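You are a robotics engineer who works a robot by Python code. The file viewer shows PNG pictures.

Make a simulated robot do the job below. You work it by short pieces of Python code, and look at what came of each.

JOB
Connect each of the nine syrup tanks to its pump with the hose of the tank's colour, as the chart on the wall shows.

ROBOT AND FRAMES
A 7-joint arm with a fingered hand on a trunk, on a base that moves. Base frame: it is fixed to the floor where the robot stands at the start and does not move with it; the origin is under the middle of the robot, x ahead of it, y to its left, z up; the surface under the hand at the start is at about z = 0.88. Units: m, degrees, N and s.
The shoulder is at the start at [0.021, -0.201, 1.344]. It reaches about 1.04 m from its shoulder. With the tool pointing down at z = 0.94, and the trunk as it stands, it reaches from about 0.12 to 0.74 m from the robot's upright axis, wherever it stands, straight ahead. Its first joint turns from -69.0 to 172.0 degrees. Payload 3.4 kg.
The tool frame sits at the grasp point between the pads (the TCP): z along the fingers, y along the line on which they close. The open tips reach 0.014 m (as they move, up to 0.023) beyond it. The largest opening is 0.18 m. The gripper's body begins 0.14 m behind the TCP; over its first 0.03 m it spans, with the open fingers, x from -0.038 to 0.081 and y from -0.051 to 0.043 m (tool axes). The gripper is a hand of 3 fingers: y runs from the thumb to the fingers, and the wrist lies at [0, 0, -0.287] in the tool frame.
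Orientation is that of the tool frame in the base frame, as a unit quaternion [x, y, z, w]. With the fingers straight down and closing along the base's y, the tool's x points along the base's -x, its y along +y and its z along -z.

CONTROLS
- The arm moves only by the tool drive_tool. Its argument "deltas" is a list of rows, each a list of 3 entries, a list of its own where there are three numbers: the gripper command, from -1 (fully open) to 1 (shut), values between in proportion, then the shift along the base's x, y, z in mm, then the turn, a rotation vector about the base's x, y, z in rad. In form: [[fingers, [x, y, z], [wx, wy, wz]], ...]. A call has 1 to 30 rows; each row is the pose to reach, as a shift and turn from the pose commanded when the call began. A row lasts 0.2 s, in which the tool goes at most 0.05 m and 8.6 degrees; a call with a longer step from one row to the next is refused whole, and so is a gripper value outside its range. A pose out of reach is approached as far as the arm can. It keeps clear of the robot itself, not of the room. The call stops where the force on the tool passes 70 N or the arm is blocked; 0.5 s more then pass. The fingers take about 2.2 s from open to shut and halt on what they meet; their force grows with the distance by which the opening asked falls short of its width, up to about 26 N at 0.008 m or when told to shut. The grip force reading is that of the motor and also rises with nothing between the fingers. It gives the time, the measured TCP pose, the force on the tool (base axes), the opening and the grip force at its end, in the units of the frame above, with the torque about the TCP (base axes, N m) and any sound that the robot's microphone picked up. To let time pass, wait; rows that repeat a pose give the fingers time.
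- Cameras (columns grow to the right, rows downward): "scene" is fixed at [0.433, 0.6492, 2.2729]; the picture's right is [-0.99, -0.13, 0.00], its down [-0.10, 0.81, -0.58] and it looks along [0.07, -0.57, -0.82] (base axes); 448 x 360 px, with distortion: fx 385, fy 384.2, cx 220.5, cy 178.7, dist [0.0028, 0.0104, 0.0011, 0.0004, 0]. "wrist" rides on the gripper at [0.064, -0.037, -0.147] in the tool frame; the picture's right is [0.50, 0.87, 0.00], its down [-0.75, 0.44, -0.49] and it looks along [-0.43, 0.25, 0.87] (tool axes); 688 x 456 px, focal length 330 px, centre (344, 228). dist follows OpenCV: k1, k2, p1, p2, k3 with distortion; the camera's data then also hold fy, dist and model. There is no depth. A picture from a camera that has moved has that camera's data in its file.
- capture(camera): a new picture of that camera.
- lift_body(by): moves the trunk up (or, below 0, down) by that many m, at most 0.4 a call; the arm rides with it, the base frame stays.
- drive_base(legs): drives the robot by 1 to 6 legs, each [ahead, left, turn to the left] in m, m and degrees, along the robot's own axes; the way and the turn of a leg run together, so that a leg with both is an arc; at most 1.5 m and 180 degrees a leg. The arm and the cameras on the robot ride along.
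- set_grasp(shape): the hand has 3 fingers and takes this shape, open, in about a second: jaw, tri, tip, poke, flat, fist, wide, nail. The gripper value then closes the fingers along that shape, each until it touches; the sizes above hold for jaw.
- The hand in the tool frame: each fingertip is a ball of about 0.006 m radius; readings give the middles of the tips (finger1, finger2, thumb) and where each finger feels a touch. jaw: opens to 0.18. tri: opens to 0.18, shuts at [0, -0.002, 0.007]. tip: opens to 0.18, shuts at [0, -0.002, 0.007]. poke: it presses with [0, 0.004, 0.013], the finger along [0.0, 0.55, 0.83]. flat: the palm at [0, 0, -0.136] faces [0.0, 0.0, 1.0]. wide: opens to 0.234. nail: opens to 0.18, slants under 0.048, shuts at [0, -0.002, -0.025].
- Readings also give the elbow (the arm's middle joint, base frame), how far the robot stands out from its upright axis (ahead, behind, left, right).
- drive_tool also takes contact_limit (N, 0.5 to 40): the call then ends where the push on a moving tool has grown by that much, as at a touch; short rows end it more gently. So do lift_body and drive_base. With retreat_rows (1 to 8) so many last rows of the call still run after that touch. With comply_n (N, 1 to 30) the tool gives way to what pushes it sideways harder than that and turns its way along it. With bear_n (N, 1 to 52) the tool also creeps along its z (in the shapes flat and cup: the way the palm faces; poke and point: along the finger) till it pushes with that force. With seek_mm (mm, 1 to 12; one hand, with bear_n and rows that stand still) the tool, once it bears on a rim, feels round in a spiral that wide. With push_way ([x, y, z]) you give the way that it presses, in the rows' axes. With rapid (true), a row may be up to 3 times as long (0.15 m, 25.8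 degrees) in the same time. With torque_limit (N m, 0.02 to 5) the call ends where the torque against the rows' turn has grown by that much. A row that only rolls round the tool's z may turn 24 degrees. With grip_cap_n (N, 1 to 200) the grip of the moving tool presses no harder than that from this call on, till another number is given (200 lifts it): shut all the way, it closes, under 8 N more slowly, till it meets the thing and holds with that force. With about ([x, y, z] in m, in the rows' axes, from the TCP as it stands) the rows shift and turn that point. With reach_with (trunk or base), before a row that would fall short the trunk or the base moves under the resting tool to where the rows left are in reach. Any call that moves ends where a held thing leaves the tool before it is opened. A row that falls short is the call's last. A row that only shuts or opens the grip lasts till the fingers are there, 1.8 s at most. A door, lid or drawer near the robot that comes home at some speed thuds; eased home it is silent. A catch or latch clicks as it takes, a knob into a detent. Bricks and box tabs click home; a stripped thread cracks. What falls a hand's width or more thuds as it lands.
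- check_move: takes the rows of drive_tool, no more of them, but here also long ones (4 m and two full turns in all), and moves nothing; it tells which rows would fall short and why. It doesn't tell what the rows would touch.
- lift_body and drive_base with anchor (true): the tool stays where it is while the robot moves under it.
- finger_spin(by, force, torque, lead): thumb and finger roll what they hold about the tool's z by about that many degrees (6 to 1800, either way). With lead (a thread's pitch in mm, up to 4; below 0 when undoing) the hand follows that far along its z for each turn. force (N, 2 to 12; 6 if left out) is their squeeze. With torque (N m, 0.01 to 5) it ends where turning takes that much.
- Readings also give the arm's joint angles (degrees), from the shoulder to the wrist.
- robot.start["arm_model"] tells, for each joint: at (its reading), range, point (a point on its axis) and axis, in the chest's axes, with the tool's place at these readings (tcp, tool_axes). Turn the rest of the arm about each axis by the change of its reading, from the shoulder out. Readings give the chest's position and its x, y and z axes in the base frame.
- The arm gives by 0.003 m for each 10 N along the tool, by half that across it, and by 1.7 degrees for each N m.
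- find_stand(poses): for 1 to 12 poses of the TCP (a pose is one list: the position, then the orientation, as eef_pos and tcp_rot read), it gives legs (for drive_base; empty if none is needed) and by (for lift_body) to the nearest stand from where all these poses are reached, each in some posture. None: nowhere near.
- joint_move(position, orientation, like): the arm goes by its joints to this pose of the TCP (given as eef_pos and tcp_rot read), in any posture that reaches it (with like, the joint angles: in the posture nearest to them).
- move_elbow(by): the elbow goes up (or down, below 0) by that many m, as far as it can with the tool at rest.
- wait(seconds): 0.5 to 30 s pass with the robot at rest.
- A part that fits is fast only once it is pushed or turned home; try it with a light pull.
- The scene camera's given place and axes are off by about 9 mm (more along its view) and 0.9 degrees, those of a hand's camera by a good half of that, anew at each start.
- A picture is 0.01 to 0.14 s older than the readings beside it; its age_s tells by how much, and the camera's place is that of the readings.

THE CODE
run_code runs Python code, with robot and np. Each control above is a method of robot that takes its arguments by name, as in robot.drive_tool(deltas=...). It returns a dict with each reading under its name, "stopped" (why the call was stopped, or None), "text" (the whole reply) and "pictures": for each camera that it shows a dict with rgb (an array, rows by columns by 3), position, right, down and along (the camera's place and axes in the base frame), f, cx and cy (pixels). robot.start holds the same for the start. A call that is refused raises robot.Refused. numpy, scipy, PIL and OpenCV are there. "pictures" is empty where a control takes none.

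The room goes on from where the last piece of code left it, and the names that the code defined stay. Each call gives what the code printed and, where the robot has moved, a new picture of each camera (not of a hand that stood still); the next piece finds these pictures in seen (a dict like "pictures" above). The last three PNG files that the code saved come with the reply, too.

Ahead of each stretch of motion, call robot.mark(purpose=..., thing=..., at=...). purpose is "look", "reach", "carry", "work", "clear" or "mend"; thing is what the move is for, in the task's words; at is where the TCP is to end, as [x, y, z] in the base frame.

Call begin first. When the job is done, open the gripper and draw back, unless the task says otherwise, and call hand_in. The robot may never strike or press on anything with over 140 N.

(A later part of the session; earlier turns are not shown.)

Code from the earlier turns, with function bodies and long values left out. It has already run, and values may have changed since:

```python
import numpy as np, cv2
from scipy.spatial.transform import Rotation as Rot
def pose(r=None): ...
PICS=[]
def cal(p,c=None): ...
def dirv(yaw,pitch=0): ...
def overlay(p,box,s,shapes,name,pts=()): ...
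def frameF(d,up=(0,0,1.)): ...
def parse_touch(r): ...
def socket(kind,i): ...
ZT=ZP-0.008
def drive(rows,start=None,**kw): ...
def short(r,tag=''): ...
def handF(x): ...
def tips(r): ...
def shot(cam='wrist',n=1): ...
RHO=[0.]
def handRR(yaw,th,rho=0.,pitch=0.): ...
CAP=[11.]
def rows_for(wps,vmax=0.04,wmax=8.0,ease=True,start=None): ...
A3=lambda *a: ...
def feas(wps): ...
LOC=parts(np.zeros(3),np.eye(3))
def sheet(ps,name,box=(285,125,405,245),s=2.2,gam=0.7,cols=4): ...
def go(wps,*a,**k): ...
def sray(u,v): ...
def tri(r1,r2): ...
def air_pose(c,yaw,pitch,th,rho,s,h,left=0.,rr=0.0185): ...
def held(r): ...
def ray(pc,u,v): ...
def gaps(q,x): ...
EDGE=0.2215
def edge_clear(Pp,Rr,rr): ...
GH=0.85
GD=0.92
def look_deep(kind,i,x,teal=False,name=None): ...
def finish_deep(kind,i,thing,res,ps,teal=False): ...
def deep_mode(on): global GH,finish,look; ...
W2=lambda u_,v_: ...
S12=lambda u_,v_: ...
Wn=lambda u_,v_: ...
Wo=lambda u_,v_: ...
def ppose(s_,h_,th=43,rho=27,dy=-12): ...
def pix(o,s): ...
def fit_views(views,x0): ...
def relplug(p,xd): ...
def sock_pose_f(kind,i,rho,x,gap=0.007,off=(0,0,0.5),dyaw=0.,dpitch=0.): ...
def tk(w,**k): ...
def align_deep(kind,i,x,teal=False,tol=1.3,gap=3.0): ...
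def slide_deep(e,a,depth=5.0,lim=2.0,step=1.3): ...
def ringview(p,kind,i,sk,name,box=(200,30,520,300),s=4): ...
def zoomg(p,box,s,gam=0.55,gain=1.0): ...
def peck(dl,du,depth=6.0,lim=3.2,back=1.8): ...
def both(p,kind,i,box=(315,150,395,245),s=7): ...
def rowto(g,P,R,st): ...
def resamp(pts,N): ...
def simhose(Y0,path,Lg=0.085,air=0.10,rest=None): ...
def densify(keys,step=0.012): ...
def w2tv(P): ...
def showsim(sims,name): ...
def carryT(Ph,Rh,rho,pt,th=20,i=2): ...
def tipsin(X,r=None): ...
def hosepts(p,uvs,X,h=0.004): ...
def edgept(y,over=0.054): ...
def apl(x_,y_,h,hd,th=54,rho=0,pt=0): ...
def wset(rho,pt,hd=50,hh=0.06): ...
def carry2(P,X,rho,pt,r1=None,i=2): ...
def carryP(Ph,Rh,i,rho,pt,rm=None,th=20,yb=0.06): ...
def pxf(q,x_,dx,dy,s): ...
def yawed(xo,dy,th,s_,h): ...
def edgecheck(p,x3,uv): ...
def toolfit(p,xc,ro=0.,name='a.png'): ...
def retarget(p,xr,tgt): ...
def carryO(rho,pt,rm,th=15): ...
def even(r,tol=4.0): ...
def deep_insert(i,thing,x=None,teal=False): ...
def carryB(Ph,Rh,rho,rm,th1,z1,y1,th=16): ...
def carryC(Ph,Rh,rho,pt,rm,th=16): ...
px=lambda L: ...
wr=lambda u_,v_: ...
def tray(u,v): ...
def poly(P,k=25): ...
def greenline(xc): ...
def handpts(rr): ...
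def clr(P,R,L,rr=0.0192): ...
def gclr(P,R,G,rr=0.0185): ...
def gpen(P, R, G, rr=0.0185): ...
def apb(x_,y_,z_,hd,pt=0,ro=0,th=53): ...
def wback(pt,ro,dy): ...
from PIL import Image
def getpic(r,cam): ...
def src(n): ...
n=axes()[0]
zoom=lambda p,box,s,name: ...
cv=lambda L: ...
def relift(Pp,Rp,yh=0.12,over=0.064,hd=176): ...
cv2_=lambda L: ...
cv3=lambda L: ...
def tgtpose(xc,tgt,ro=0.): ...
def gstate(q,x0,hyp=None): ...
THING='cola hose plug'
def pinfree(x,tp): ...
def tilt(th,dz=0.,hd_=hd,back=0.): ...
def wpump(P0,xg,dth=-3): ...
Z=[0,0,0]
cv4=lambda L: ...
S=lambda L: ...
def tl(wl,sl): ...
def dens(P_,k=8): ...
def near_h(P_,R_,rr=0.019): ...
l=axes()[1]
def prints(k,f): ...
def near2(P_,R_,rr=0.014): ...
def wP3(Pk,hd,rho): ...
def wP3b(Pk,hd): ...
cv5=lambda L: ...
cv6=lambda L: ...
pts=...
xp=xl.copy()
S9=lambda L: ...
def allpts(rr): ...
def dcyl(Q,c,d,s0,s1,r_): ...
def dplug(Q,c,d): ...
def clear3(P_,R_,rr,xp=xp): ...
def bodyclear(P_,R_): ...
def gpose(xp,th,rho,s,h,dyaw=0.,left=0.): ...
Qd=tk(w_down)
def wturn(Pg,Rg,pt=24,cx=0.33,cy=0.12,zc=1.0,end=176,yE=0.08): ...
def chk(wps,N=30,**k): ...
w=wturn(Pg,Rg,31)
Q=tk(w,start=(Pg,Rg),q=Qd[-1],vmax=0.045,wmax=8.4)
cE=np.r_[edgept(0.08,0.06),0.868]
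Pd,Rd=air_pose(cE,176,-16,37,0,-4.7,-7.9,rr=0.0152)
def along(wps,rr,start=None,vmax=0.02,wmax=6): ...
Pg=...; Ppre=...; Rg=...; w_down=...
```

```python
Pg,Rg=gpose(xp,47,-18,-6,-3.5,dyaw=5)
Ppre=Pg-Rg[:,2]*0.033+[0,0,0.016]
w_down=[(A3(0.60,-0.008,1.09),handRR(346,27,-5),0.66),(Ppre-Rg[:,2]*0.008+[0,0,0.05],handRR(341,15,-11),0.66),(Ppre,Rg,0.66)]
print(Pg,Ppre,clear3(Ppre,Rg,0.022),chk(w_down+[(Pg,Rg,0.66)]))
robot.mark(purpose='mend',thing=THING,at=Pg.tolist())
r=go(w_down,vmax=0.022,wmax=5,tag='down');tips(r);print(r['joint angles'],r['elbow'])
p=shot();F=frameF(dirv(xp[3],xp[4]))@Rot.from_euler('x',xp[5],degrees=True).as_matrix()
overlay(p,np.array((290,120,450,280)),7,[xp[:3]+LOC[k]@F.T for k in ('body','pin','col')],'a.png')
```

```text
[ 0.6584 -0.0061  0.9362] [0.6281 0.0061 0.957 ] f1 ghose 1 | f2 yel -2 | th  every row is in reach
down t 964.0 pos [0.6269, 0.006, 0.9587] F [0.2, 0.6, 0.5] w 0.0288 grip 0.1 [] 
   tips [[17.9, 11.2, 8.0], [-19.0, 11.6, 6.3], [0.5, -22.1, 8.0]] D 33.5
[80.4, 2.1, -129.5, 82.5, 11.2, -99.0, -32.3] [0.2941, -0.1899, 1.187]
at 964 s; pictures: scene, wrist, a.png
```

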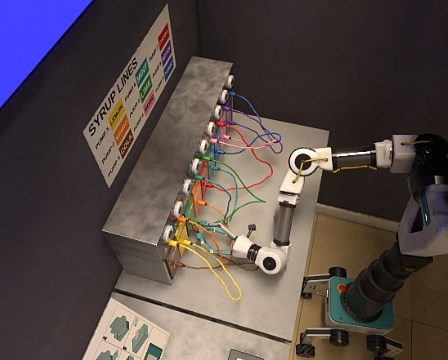

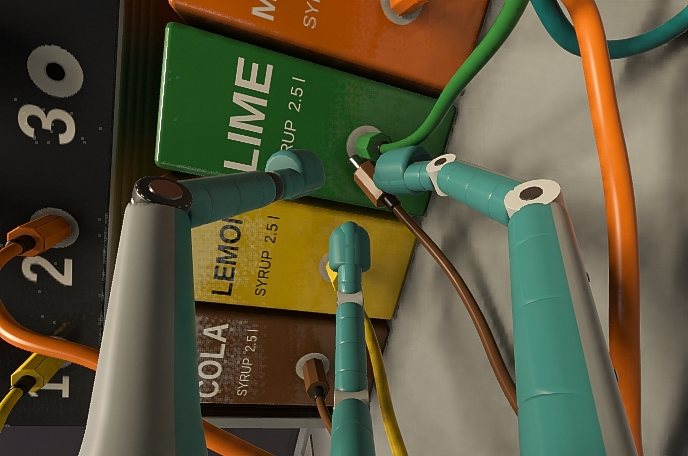

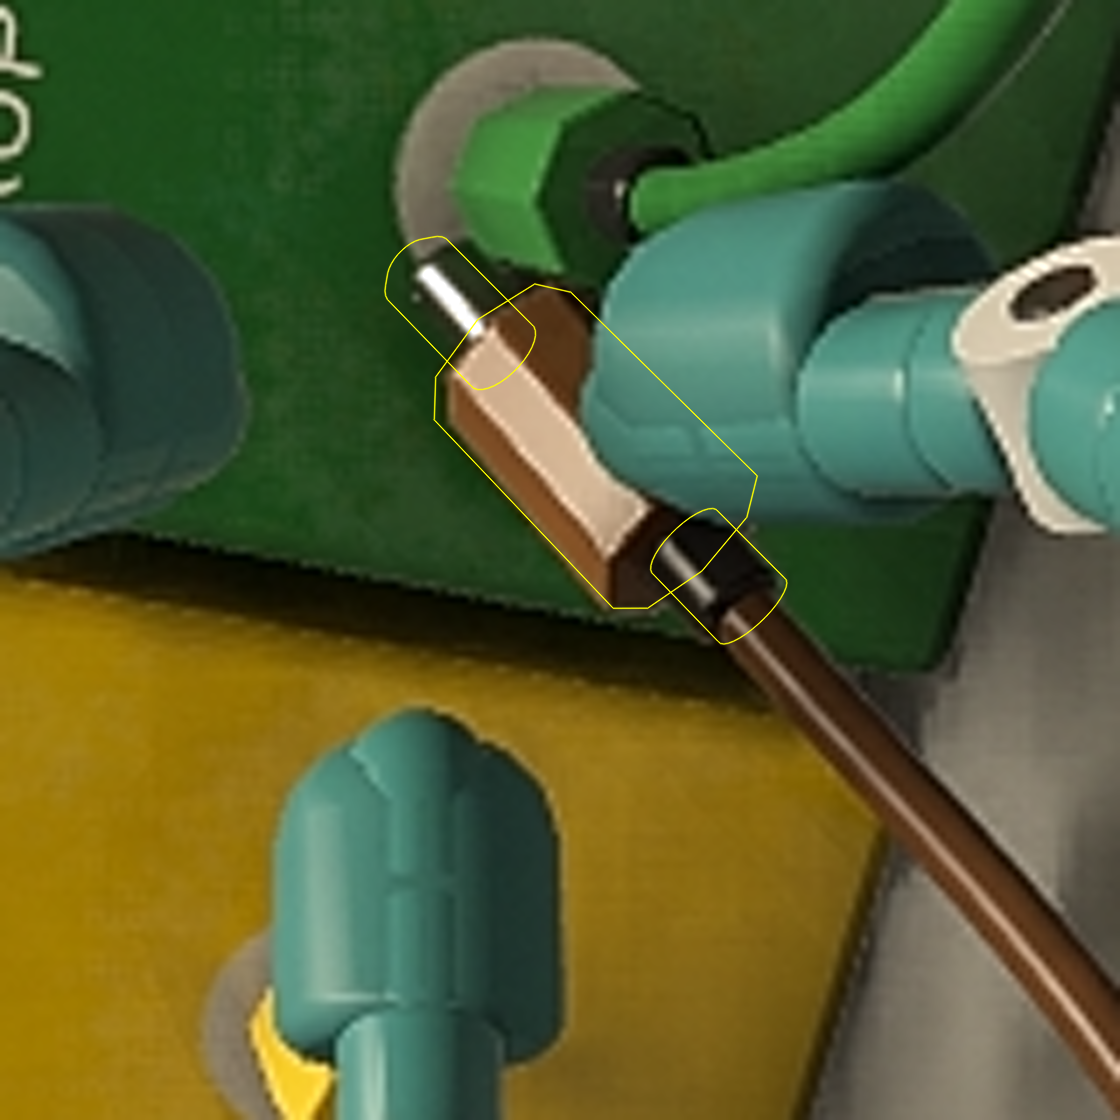

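```python
cv7=lambda L:[((x+.5)/7-.5+290,(y+.5)/7-.5+120) for x,y in L]
pts7={'body':cv7([(447,380),(448,425),(608,607),(525,512),(535,283),(572,292),(655,608)]),'col':cv7([(712,635),(778,578),(750,617)]),'pin':cv7([(405,262),(440,245),(415,305)])}
xq=fit_views([(p,pts7)],xp);xq2=fit_views([(p,pts7),(PICS[[i for i,q in enumerate(PICS) if q['cam']=='wrist' and abs(q['r']['time']-961.1)<0.05][-1]],pts)],xp)
xp2=xq2.copy()
Pg,Rg=gpose(xp2,46.5,-18,-6,-4,dyaw=5);print(Pg,clear3(Pg,Rg,0.022,xp2))
Pm=Pg-Rg[:,2]*0.012+[0,0,0.004]
robot.mark(purpose='reach',thing=THING,at=Pg.tolist())
r=go([(Pm,Rg,0.66)],vmax=0.008,wmax=3,tag='near');tips(r)
p=shot();xr,x0=toolfit(p,xp2)
```

```text
[  0.668   -0.0094   0.9333 322.6059  31.6962  15.5984] [-0.9  0.3  0.4  0.3  0.3 -0.2  0.7 -0.4 -0.  -0.6  0.9 -0.3 -0.7 -0.2]
[  0.6665  -0.0092   0.9337 322.1624  32.2254  19.8251] [-0.8  0.1  0.3  0.1  0.5 -0.   0.5 -0.5 -0.2 -1.2  0.6 -0.5 -0.8  0.4
  0.2  0.4  0.4  0.2  0.2 -0.4 -0.1 -0.1 -0.1 -0.5  0.1  0.1 -0.1  0.2
 -0.1]
[ 0.659  -0.0067  0.9359] f1 gplug 5 ghose 10 brown 6 | f2 face 7 yel -2 brown 5 | th face 7 gplug 6 brown 2
near t 965.6 pos [0.6482, -0.0023, 0.9433] F [0.1, 0.3, 0.1] w 0.0288 grip 0.0 [] 
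   tips [[17.9, 11.2, 8.0], [-17.7, 10.9, 7.2], [0.5, -22.1, 8.0]] D 33.2
predicted [ 1.6  4.6 21.8] [48.1 -3.7] fit [ 3.2  5.  17.9] [44.2 -1.6  2.5] (216, 0.39)
at 966 s; pictures: scene, wrist, a.png
```

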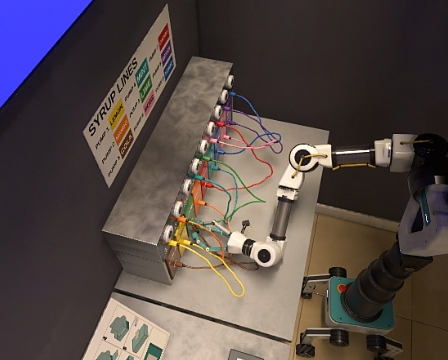

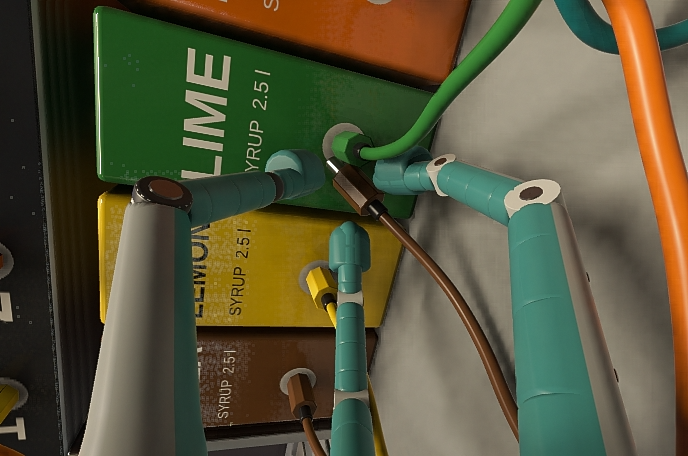

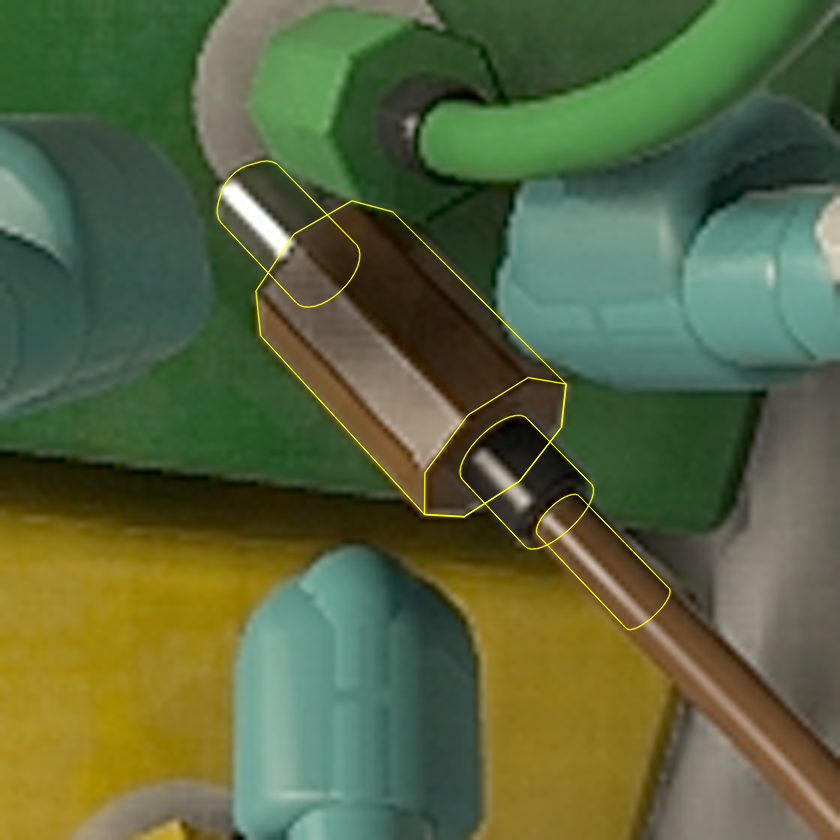

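```python
TG=np.r_[0.0005,-0.0008,0.0066,39.5,-1.6,0]
Pg,Rg,xc=retarget(p,xr,TG);z_=Rg[:,2]
print(Pg,'hd %.0f pitch %.1f wrist z %.0f'%(np.degrees(np.arctan2(z_[1],z_[0]))%360,np.degrees(np.arcsin(z_[2])),((Pg-z_*0.287)[2]-ZT)*1000),xc)
xq=np.r_[xc,20];print(clear3(Pg,Rg,0.021,xq),bodyclear(Pg,Rg))
def wout(Pg,Rg): return [(Pg-Rg[:,2]*0.012+l*0.003+[0,0,0.003],Rg,GD),(Pg-Rg[:,2]*0.04+l*0.004+[0,0,0.022],handRR(339,12,-16),GD)]
def wA(x,dth=-4):
    t_=max(x[3]+dth,16);P1,R1=sock_pose_f('pump',3,0,np.r_[x[:3],t_,x[4],0],gap=0.007,off=(-0.7,-1.0,3.0))
    return [(A3(0.60,0.0,1.03),handRR(344,15,-9),GD),(A3(0.59,-0.016,1.112),handRR(350,t_,-2),GD),(P1-n*0.02+[0,0,0.003],R1,GD),(P1,R1,GD)]
def wB():
    w=wturn(Pg,Rg,32)[1:];return [(a_,b_,GD) for a_,b_,c_ in w]
w0=[(Pg,Rg,0.66)]+wout(Pg,Rg)
print(chk(w0+wA(np.r_[0.002,0.001,0.008,26,-2,0])));tk(w0+wA(np.r_[0.002,0.001,0.008,26,-2,0]));print(chk(w0+wB()))
along(wout(Pg,Rg)+wA(np.r_[0.002,0.001,0.008,26,-2,0]),0.013,start=(Pg,Rg),vmax=0.016)
```

```text
[ 0.6572 -0.0062  0.9338] hd 339 pitch -8.2 wrist z 96 [  0.6629  -0.0091   0.9335 325.9694  29.2948]
f1 gplug 6 ghose 11 brown 6 ctr 7 | f2 face 8 yel -2 brown 6 | th face 11 gplug 4 brown 1 {'green': 48, 'orU': 7, 'orL': 25, 'yel': 27, 'teal': 67}
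every row is in reach
err 0.000 n 10 dq [ 5.  4.  2. 11.  5.  8.  7.] margin 18 q6 -97..-78 elbow z min 1.16 end [ 0.27 -0.33  1.33] [ 102.   25. -119.  109.   20.  -78.  -66.]
every row is in reach
[ 0.651 -0.002  0.936] f1 gplug 4 ghose 6 brown -3 | f2 yel -1 brown -1 | th gplug 4 ghose 10 brown 1 {'orU': 10}
[0.639 0.005 0.943] f1 gplug 9 ghose 7 brown 4 | f2 yel -1 brown 9 | th  {}
[0.628 0.01  0.953] f1 ghose 10 | f2 yel 0 | th  {}
[0.619 0.012 0.966] f1  | f2  | th  {}
[0.612 0.01  0.98 ] f1  | f2  | th  {}
[0.608 0.007 0.995] f1  | f2  | th  {}
[0.604 0.004 1.01 ] f1  | f2  | th  {}
[0.601 0.001 1.025] f1  | f2  | th  {}
at 966 s; pictures: scene, wrist
```

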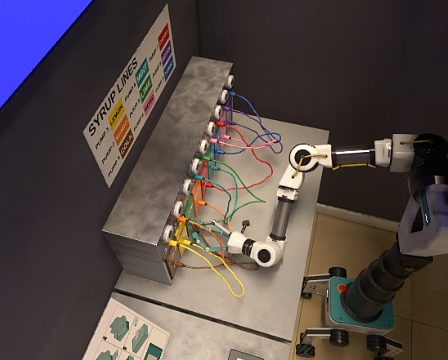

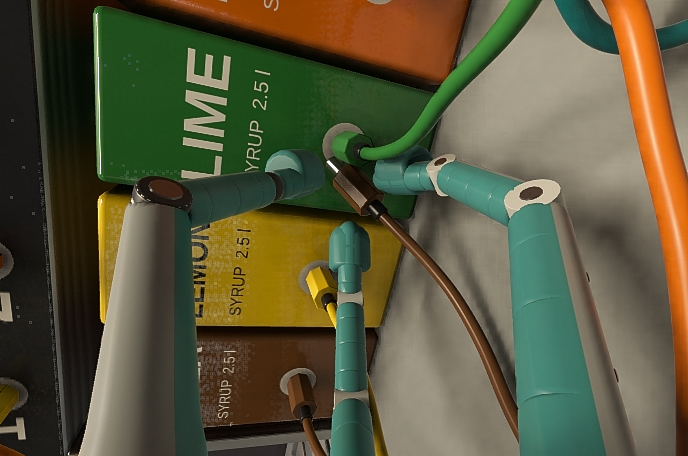

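```python
robot.mark(purpose='reach',thing=THING,at=Pg.tolist())
r=go([(Pg,Rg,0.66)],vmax=0.004,wmax=1.5,contact_limit=2.5,tag='in');tips(r)
p=shot();xr,x0=toolfit(p,xc)
F0=handF(np.r_[xr[:5],0]);print('closed-finger place rel. plug',((np.array([0,0.0076,0.007])-xr[:3])@F0*1000).round(1),gaps(p,xr))
```

```text
in t 967.3 pos [0.6573, -0.0065, 0.9347] F [-1.5, -0.7, 0.4] w 0.0288 grip 0.1 [] 
   tips [[17.9, 11.2, 8.0], [-19.1, 10.2, 6.8], [0.5, -22.1, 8.0]] D 32.8
predicted [ 1.2 -1.7  7.9] [39.8 -1.6] fit [0.9 0.1 7.4] [39.8 -1.2  1.9] (237, 0.35)
closed-finger place rel. plug [-5.1  0.8 -5.5] [4.7801 6.5058 2.7783]
at 967 s; pictures: scene, wrist, a.png
```

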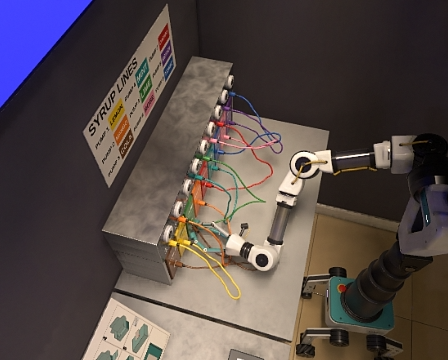

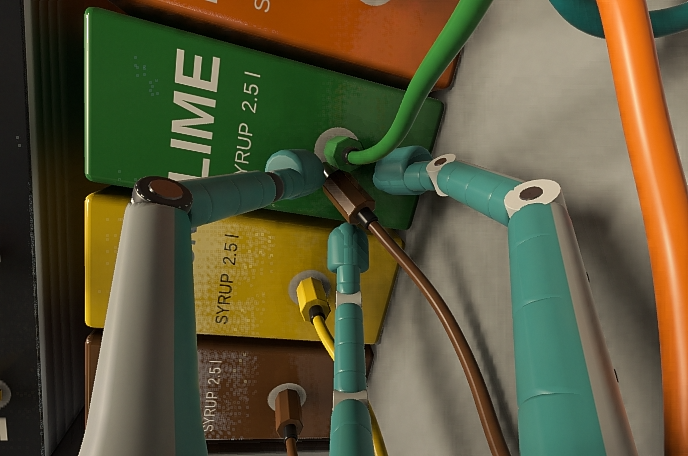

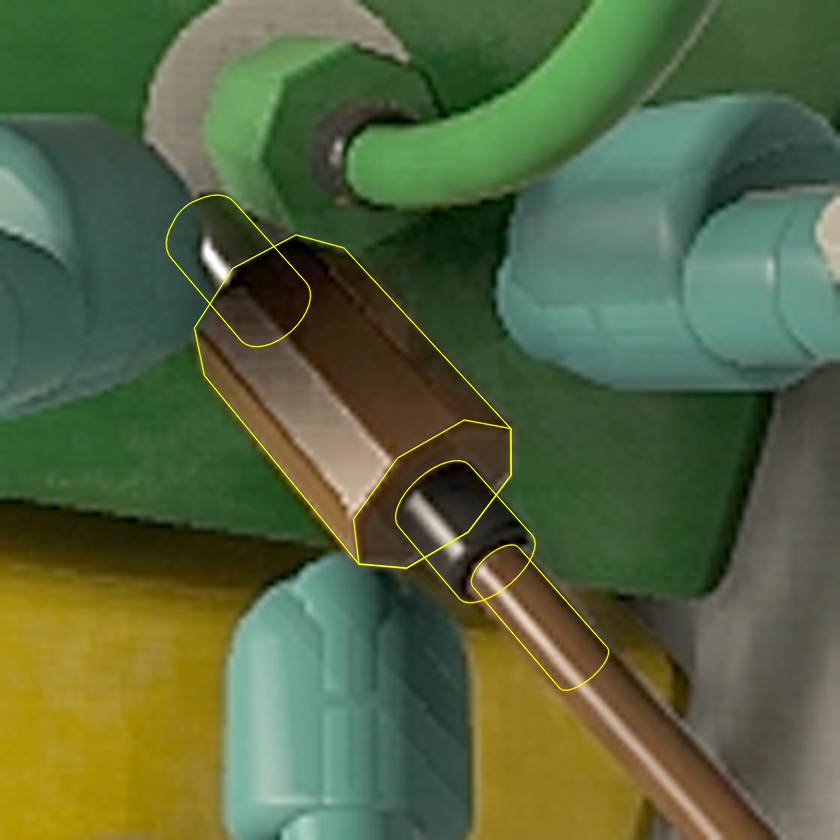

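```python
deep_mode(True);BIAS=np.array([-0.2,1.0]);RHO[0]=0;CAP[0]=16
dv=(pose()[1]@np.array([0.4,1.2,1.0])).tolist()
r=drive([[0.66,dv,Z],[0.77,dv,Z],[0.85,dv,Z],[GD,dv,Z],[GD,dv,Z]],grip_cap_n=16);short(r,'close');tips(r)
ps=[shot()];state='not held';ok=False
if held(r):
    Pg,Rg=pose()
    robot.mark(purpose='carry',thing=THING,at=(socket('pump',3)-n*0.02).tolist())
    r=go(wout(Pg,Rg),vmax=0.016,wmax=4,tag='out');tips(r);q=shot();ps.append(q)
    if held(r) and not r['stopped']:
        xg,free,hf=gstate(q,np.r_[0.002,0.001,0.008,29,-2,0],hyp=[(dt,0,ro) for dt in (-7,0,8) for ro in (0,22)])
        xr=q['xraw'];hr=((q['tips'][:2]-xr[:3])@handF(np.r_[xr[:5],0])*1000).mean(0);print('raw',(xr[:3]*1000).round(1),xr[3:].round(1),hr.round(1))
        good=all(b is not None for b in parse_touch(r)) and -7.5<hr[0]<0.5 and ((xr[3]<=34 and hr[2]<=-2.4) or (xr[3]<=25 and hr[2]<=-1.2))
        if good:
            r=go(wA(xg),vmax=0.035,wmax=7,hold=1,tag='to pump');tips(r);state='at pump'
            if not r['stopped']:
                ok,res,ps2=deep_insert(3,THING,xg);ps+=ps2;state='inserted %s'%ok
        else:
            w=wB();robot.mark(purpose='mend',thing=THING,at=w[-1][0].tolist())
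            r=go(w,vmax=0.046,wmax=10,rapid=True,grip_cap_n=11,tag='round');tips(r);ps.append(shot());state='at edge';print(r['joint angles'])
print(state)
sheet(ps[-8:],'a.png',cols=min(4,len(ps)),s=2.5,box=(290,130,430,270))
```

```text
close t 968.8 pos [0.6557, -0.0062, 0.9341] F [-2.2, -0.3, 1.6] w 0.0211 grip 16.1 ['mean force: [-2.26, 0.65, 0.37]', 'touch: [[0.0074, 0.0048, 0.0058], [-0.0094, 0.0053, 0.0056], [0.0, -0.0083, 0.0065]]'] 
   tips [[12.2, 5.4, 5.3], [-12.0, 5.9, 6.3], [-0.2, -11.5, 3.6]] D 17.1
out t 970.4 pos [0.62, 0.0127, 0.9613] F [-0.9, -0.2, -0.1] w 0.0203 grip 15.8 ['touch: [[0.0085, 0.0047, 0.0072], [-0.0084, 0.0055, 0.0057], [-0.0003, -0.0065, 0.006]]'] 
   tips [[11.1, 5.1, 5.2], [-12.0, 5.9, 6.3], [0.7, -9.6, 3.7]] D 15.1
t 970.4 x [0.4 2.2 9. ] [33.5  0.5  2.3] (125, 0.32) pin free 10.3 fingers [-4.6  0.9 -1. ] touch [[-3.0, -8.1, -1.1], [-4.5, 8.8, -0.9], [2.3, 0.7, 8.9]]
raw [1.  1.8 7.5] [33.5  0.5  2.3] [-3.5  1.5 -2.1]
round t 975.5 pos [0.1765, 0.08, 0.8847] F [-0.2, -0.1, 0.2] w 0.0166 grip 10.8 ['touch: [[0.0078, 0.0042, 0.0057], [-0.0091, 0.0045, 0.0061], [-0.0004, -0.0037, 0.0066]]'] 
   tips [[10.8, 6.6, 5.8], [-13.1, 4.9, 6.3], [-0.9, -7.8, 5.0]] D 13.6
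[97.6, 9.6, -127.3, 93.6, -46.5, 63.5, -116.3]
at edge
at 975 s; pictures: scene, wrist, a.png
```

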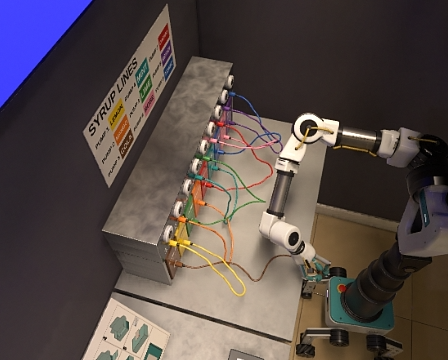

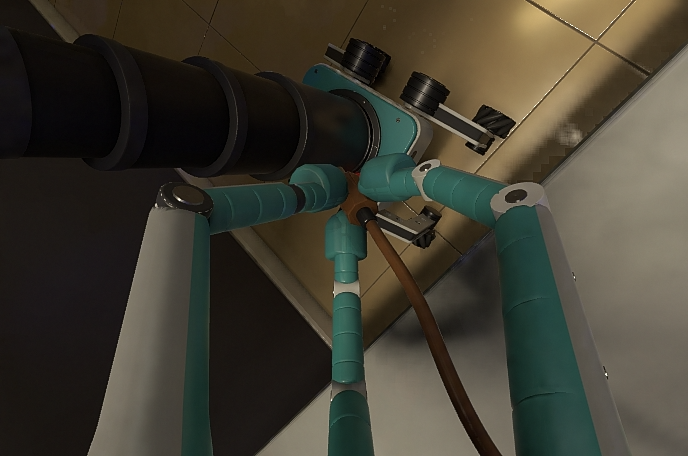

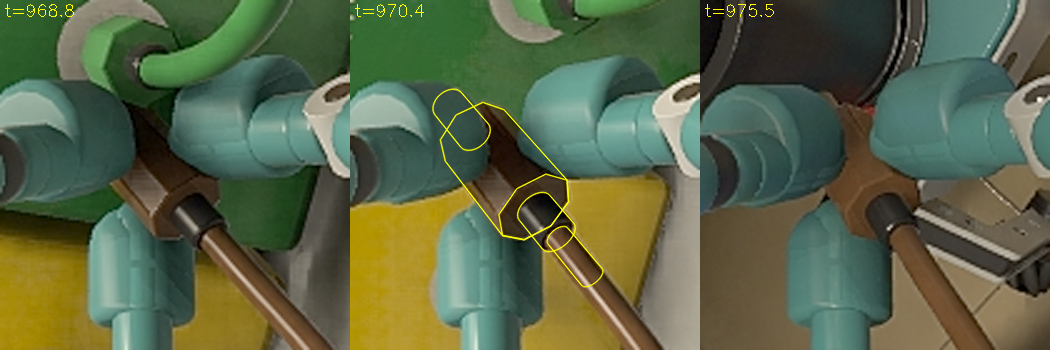

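```python
robot.mark(purpose='clear',thing=THING,at=(pose()[0]+[0.0,0,0.003]).tolist())
r=drive([[0.77,[0,0,0],Z],[0.70,[0,0,1],Z],[0.68,[0,0,3],Z]]);short(r,'open');tips(r)
pA=shot()
```

```text
open t 976.8 pos [0.1763, 0.0795, 0.8863] F [0.4, -0.5, 0.4] w 0.029 grip 0.0 [] 
   tips [[18.2, 9.5, 6.6], [-18.5, 9.9, 6.8], [-0.3, -19.9, 7.7]] D 29.6
at 977 s; pictures: scene, wrist
```

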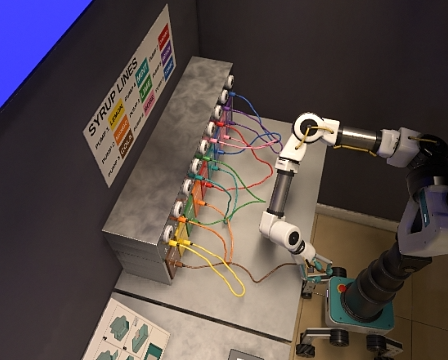

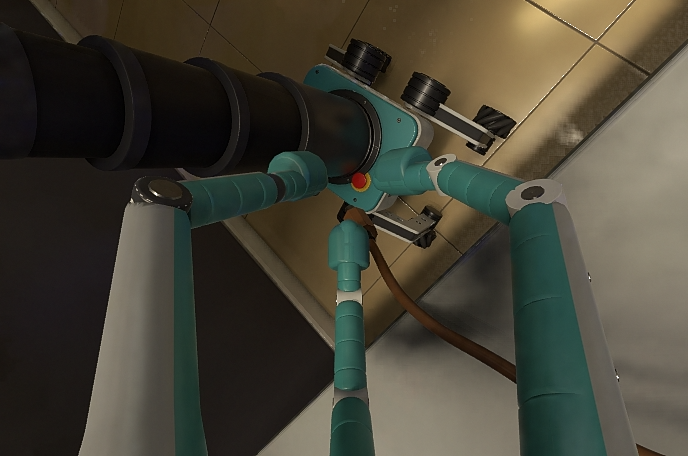

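```python
p=shot();sc_=shot('scene',3)
Image.fromarray(zoomg(sc_,(160,210,330,310),8,0.8)).save('b.png')
Image.fromarray(zoomg(p,(280,120,480,320),6,0.7)).save('a.png')
print(np.abs(p['rgb'][150:300,300:450].astype(float)-pA['rgb'][150:300,300:450]).mean())
```

```text
2.750014814814815
at 978 s; pictures: b.png, a.png
```

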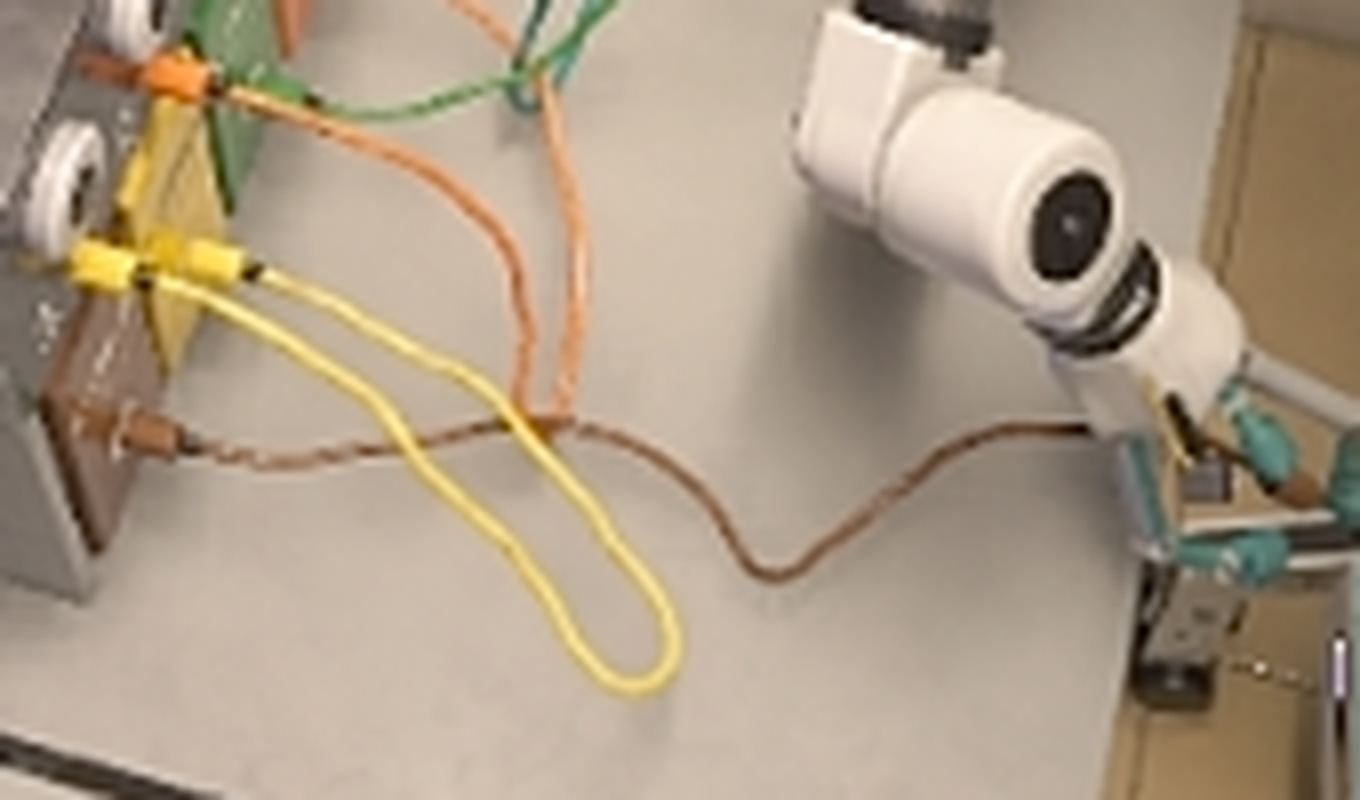

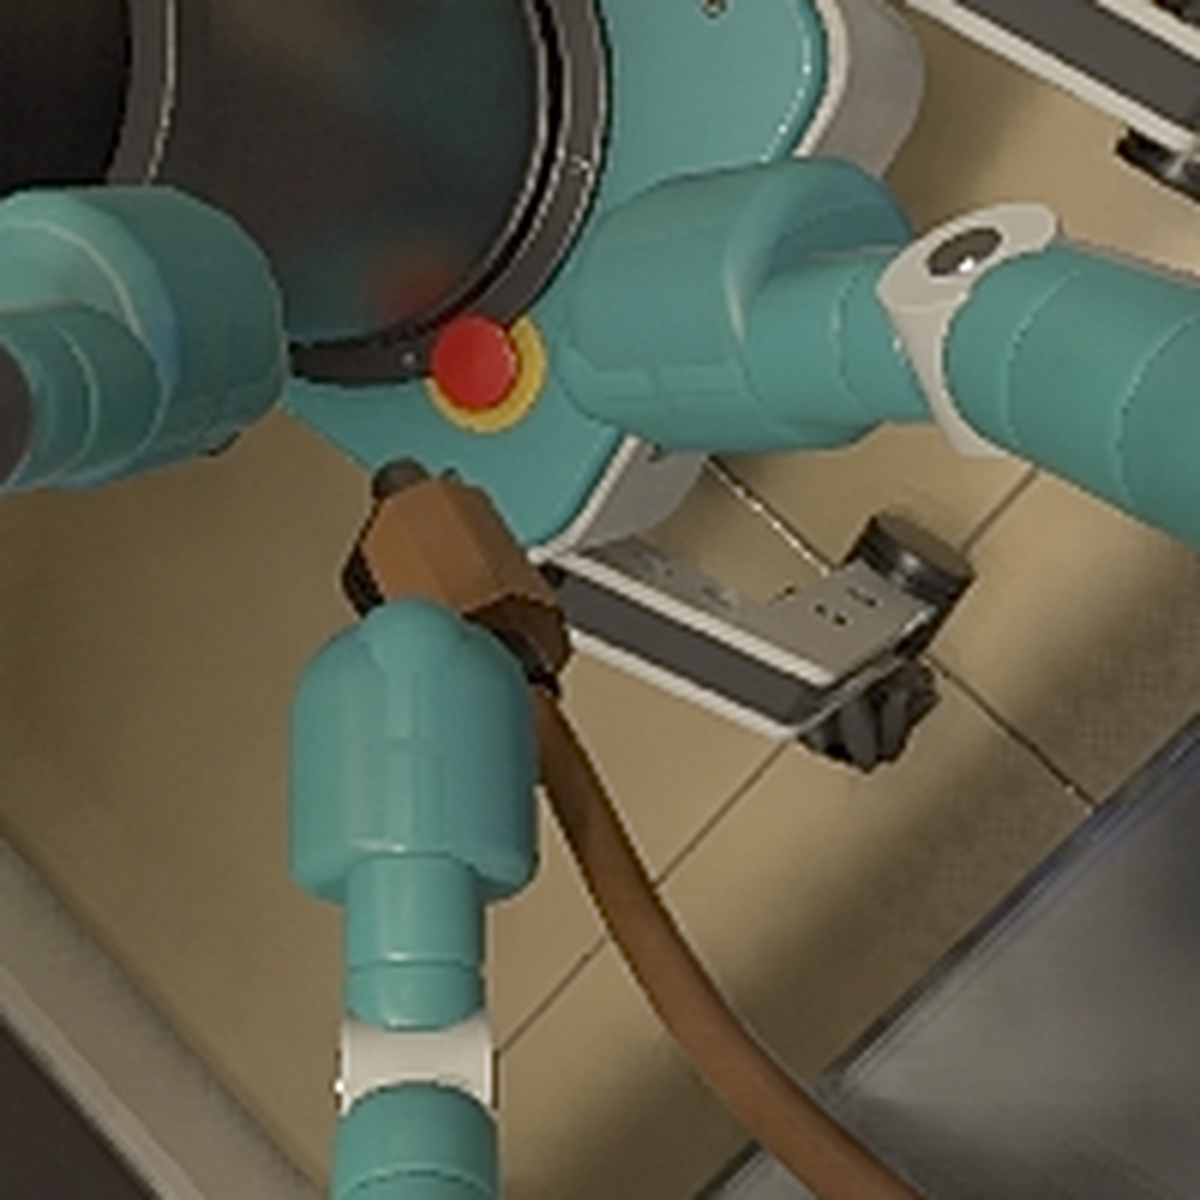

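```python
cv8=lambda L:[((x+.5)/6-.5+280,(y+.5)/6-.5+120) for x,y in L]
pts={'body':cv8([(357,548),(383,503),(440,478),(478,492),(560,608),(570,655),(520,550),(385,598)]),'pin':cv8([(372,488),(385,465),(410,460)]),'col':cv8([(558,688)])}
pS=sc_
c3,er=tri(ray(cal(p),*cv8([(462,590)])[0]),sray((1298+.5)/8-.5+160,(490+.5)/8-.5+210));print('tri',c3.round(4),er)
xh=fit_views([(p,pts)],np.r_[c3,172,-32,0])
print('overhang',(EDGE-xh[:3]@n)*1000,'z',(xh[2]-ZT)*1000)
F=frameF(dirv(xh[3],xh[4]))@Rot.from_euler('x',xh[5],degrees=True).as_matrix()
overlay(p,np.array((280,120,480,320)),6,[xh[:3]+LOC[k]@F.T for k in ('body','pin','col')],'a.png')
v_=edgecheck(p,xh,cv8([(775,1120)])[0])
for ro in (-10,0,10): print(ro,round(edge_clear(*air_pose(xh[:3],xh[3],xh[4],36,ro,-4.7,-7.9,rr=0.0152),0.0195),1))
```

```text
tri [0.1546 0.0407 0.8009] 0.006030230827504272
[  0.167    0.0543   0.8352 180.618  -39.3137  -2.2028] [ 0.6 -0.1  0.1 -0.4  0.4 -0.2 -0.1 -0.2 -0.3  0.2  0.1 -0.1 -0.1]
overhang 63.09685299371273 z -43.5925563318017
edge crossing [0.2305 0.0529 0.8818] 0.0
-0.003 overhang 62.3 chord [176.6 -33.3] 0.0546
0 overhang 63.1 chord [178.1 -35.1] 0.0568
0.003 overhang 63.8 chord [179.4 -36.7] 0.0591
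0.006 overhang 64.6 chord [180.8 -38.2] 0.0614
-10 10.0
0 5.2
10 -1.3
at 978 s; pictures: a.png
```

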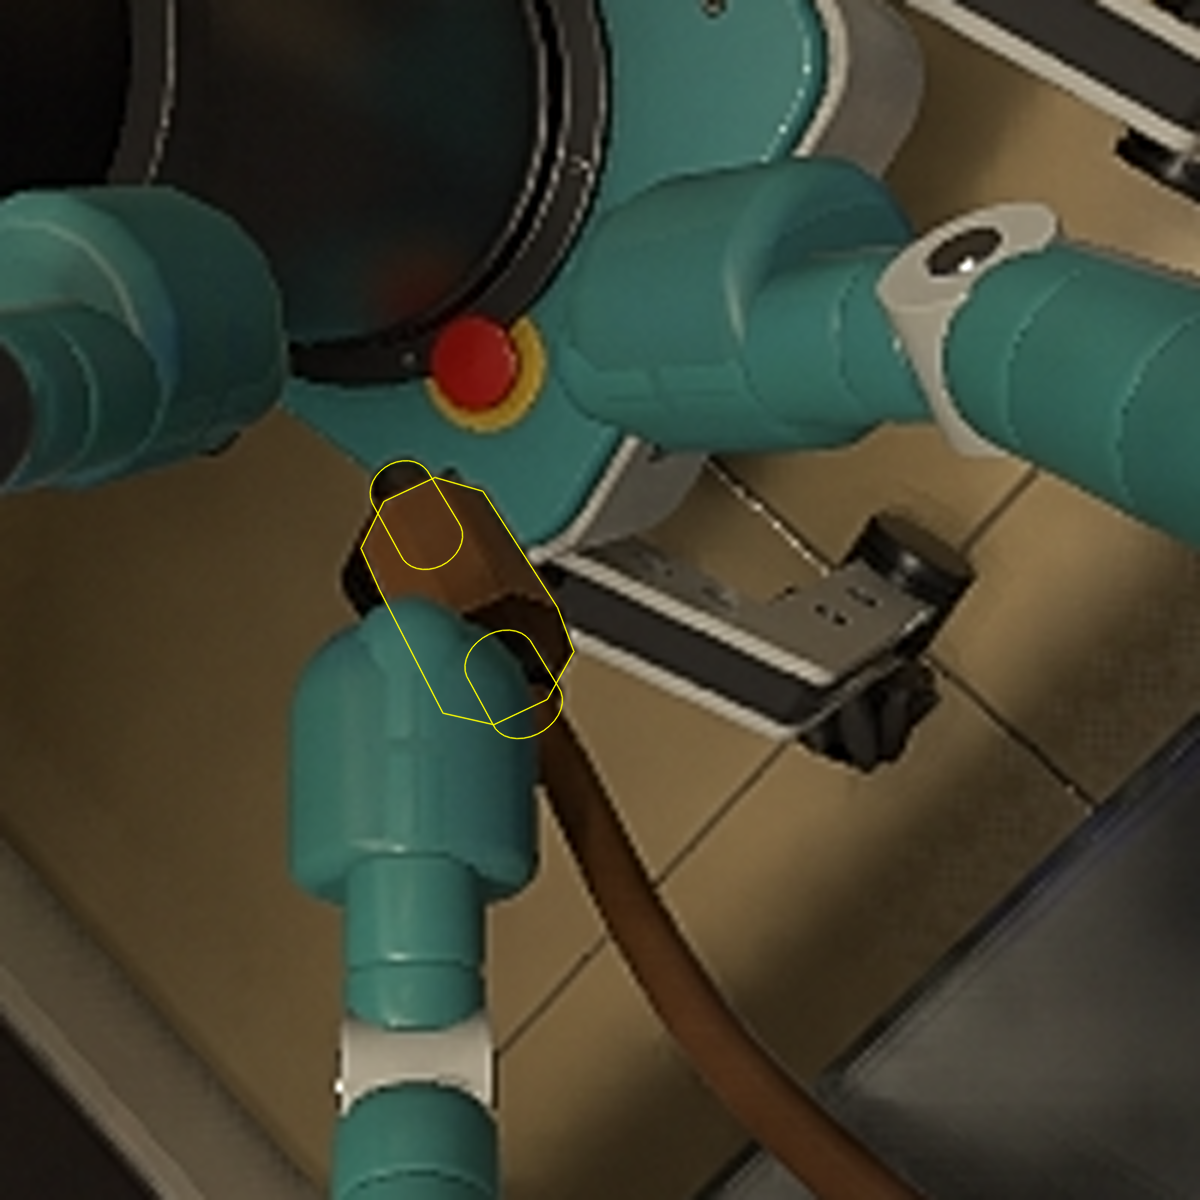

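```python
TG=np.r_[0,-0.0016,0.006,36,0,0]
Pg,Rg=tgtpose(xh,TG,ro=-6);Fp=frameF(dirv(xh[3],xh[4]))
Pa=Pg+Fp[:,2]*0.017-Fp[:,0]*0.002;w=[(Pa+[0,0.004,0.014],Rg,0.68),(Pa,Rg,0.68)]
p0,R0_=pose();print([round(float(edge_clear(p0+np.array(d_)/1000,Rot.from_rotvec(rv).as_matrix()@R0_,0.0205)),1) for g_,d_,rv in rows_for(w,0.012,5)],edge_clear(Pg,Rg,0.0205))
wc=[(Pg,Rg,0.68)]+carryC(Pg,Rg,0,4,0,th=18);print(chk(w+wc));tk(w+wc)
robot.mark(purpose='reach',thing=THING,at=Pg.tolist())
r=go(w,vmax=0.012,wmax=5,tag='over');tips(r)
p=shot();xr,x0=toolfit(p,xh)
```

```text
[21.8, 26.5, 29.7, 31.6, 32.3, 27.0, 24.6] 9.48345474866677
every row is in reach
err 0.000 n 33 dq [ 5.  6.  5.  7.  7. 11. 10.] margin 8 q6 -79..71 elbow z min 1.27 end [ 0.27 -0.31  1.38] [ 111.   20. -132.  110.   20.  -76.  -54.]
over t 980.3 pos [0.1606, 0.0552, 0.8552] F [0.7, 0.4, 1.0] w 0.0295 grip 0.0 [] 
   tips [[18.2, 9.5, 6.6], [-18.5, 9.9, 6.8], [-0.3, -19.9, 7.7]] D 29.6
predicted [ 1.8 11.9 17.2] [35.7 -0.2] fit [ 0.3 12.5 22. ] [36.4 -0.5 -3.5] (232, 0.33)
at 980 s; pictures: scene, wrist, a.png
```

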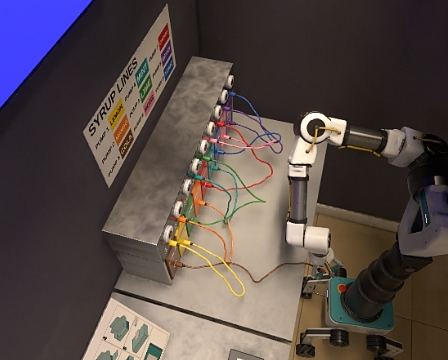

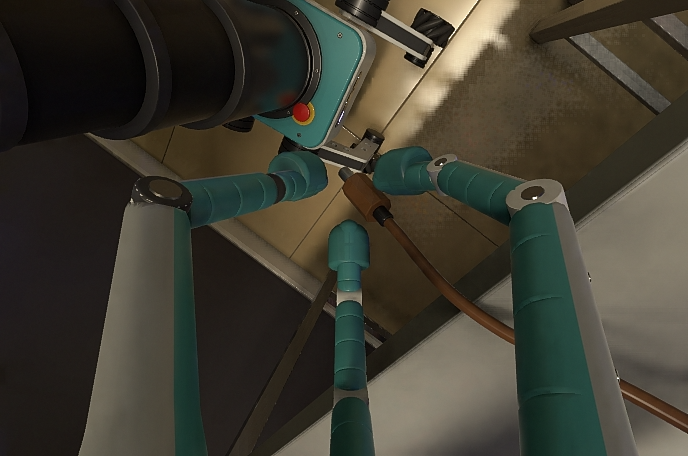

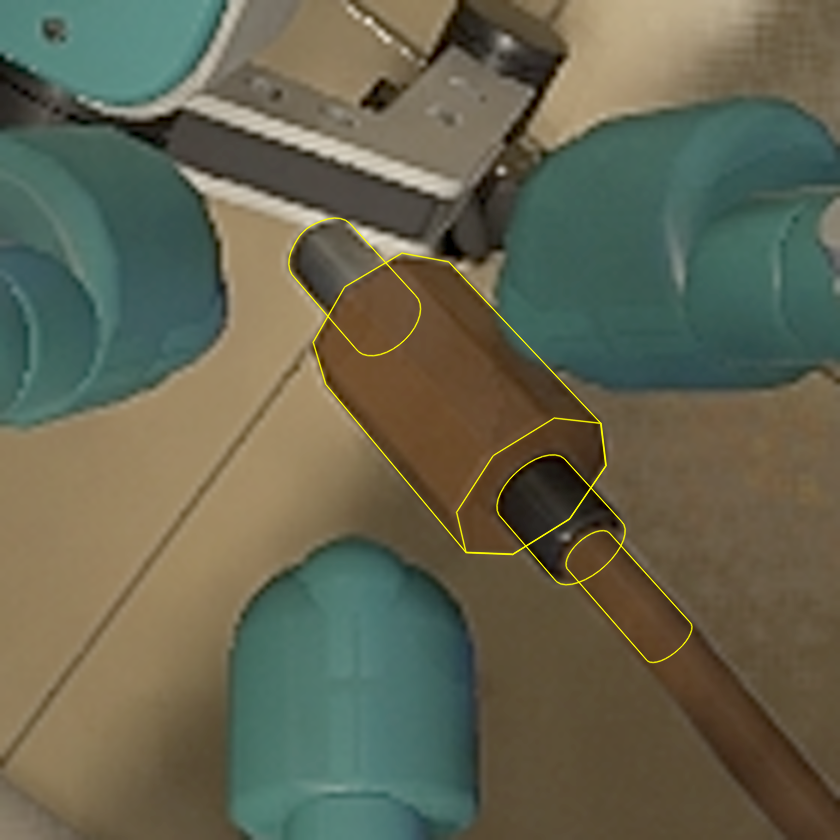

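```python
def retarget_r(p,xr,tgt):
    cw=p['pos']+p['R']@(xr[:3]+[-0.0002,0.0002,0.0005]);Fw=p['R']@handF(xr);Rn=Fw@handF(tgt).T
    return cw-Rn@tgt[:3]+(pose()[0]-p['pos'])*0.5,Rn,np.r_[cw,np.degrees(np.arctan2(Fw[1,0],Fw[0,0]))%360,np.degrees(np.arcsin(Fw[2,0]))]
for th in (30,33,36):
    for rl in (-22,-16,-3.5,10,16,22):
        P_,R_,xc=retarget_r(p,xr,np.r_[0,-0.0016,0.006,th,0,rl]);z_=R_[:,2]
        print(th,rl,'clear %.1f'%edge_clear(P_,R_,0.0205),'tool hd %.0f pitch %.0f'%(np.degrees(np.arctan2(z_[1],z_[0]))%360,np.degrees(np.arcsin(z_[2]))))
print(xc,(EDGE-xc[:3]@n)*1000)
for i in (238,326,343,356): print(i,PICS[i]['xraw'][3:].round())
```

```text
30 -22 clear -11.1 tool hd 208 pitch -64
30 -16 clear -7.1 tool hd 202 pitch -66
30 -3.5 clear 1.7 tool hd 188 pitch -68
30 10 clear -6.5 tool hd 170 pitch -68
30 16 clear -11.2 tool hd 162 pitch -67
30 22 clear -16.0 tool hd 156 pitch -65
33 -22 clear -8.1 tool hd 213 pitch -66
33 -16 clear -4.1 tool hd 207 pitch -68
33 -3.5 clear 4.7 tool hd 190 pitch -71
33 10 clear -3.5 tool hd 167 pitch -71
33 16 clear -8.2 tool hd 158 pitch -69
33 22 clear -13.1 tool hd 151 pitch -67
36 -22 clear -4.9 tool hd 219 pitch -67
36 -16 clear -0.9 tool hd 213 pitch -70
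36 -3.5 clear 7.6 tool hd 192 pitch -74
36 10 clear -0.9 tool hd 163 pitch -74
36 16 clear -5.4 tool hd 153 pitch -72
36 22 clear -10.4 tool hd 145 pitch -70
[  0.1663   0.0521   0.83   180.0809 -38.5997] 63.56681556667085
238 [14. -6. 26.]
326 [27. -3. -5.]
343 [28.  0. -8.]
356 [28. -3. 28.]
at 980 s; pictures: none, as the robot has not moved
```

```python
TG=np.r_[0,-0.0014,0.0056,34,0,xr[5]]
Pg,Rg,xc=retarget_r(p,xr,TG);print(Pg,edge_clear(Pg,Rg,0.0205))
robot.mark(purpose='reach',thing=THING,at=Pg.tolist())
r=go([(Pg,Rg,0.68)],vmax=0.0048,wmax=2,contact_limit=2.5,tag='in');tips(r)
p=shot();xr,x0=toolfit(p,xc)
F0=handF(np.r_[xr[:5],0]);print('closed-finger place rel. plug',((np.array([0,0.0076,0.007])-xr[:3])@F0*1000).round(1),gaps(p,xr),r['joint angles'],r['elbow'])
```

```text
[0.1696 0.0527 0.835 ] 5.907976933435889
in t 982.1 pos [0.1685, 0.053, 0.8351] F [-0.2, -0.1, 0.5] w 0.0295 grip 0.1 [] 
   tips [[18.2, 9.5, 6.6], [-18.5, 9.9, 6.8], [-0.3, -19.9, 7.7]] D 29.6
predicted [ 0.6 -1.   5.1] [34.1  0. ] fit [ 0.9 -0.9  4.3] [33.6 -0.1 -4.1] (250, 0.33)
closed-finger place rel. plug [-2.4  0.9 -8.6] [ 5.6149  7.3228 -0.0205] [100.1, 6.1, -129.3, 103.3, -67.9, 55.1, -95.1] [0.2994, -0.2183, 1.3151]
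at 982 s; pictures: scene, wrist, a.png
```

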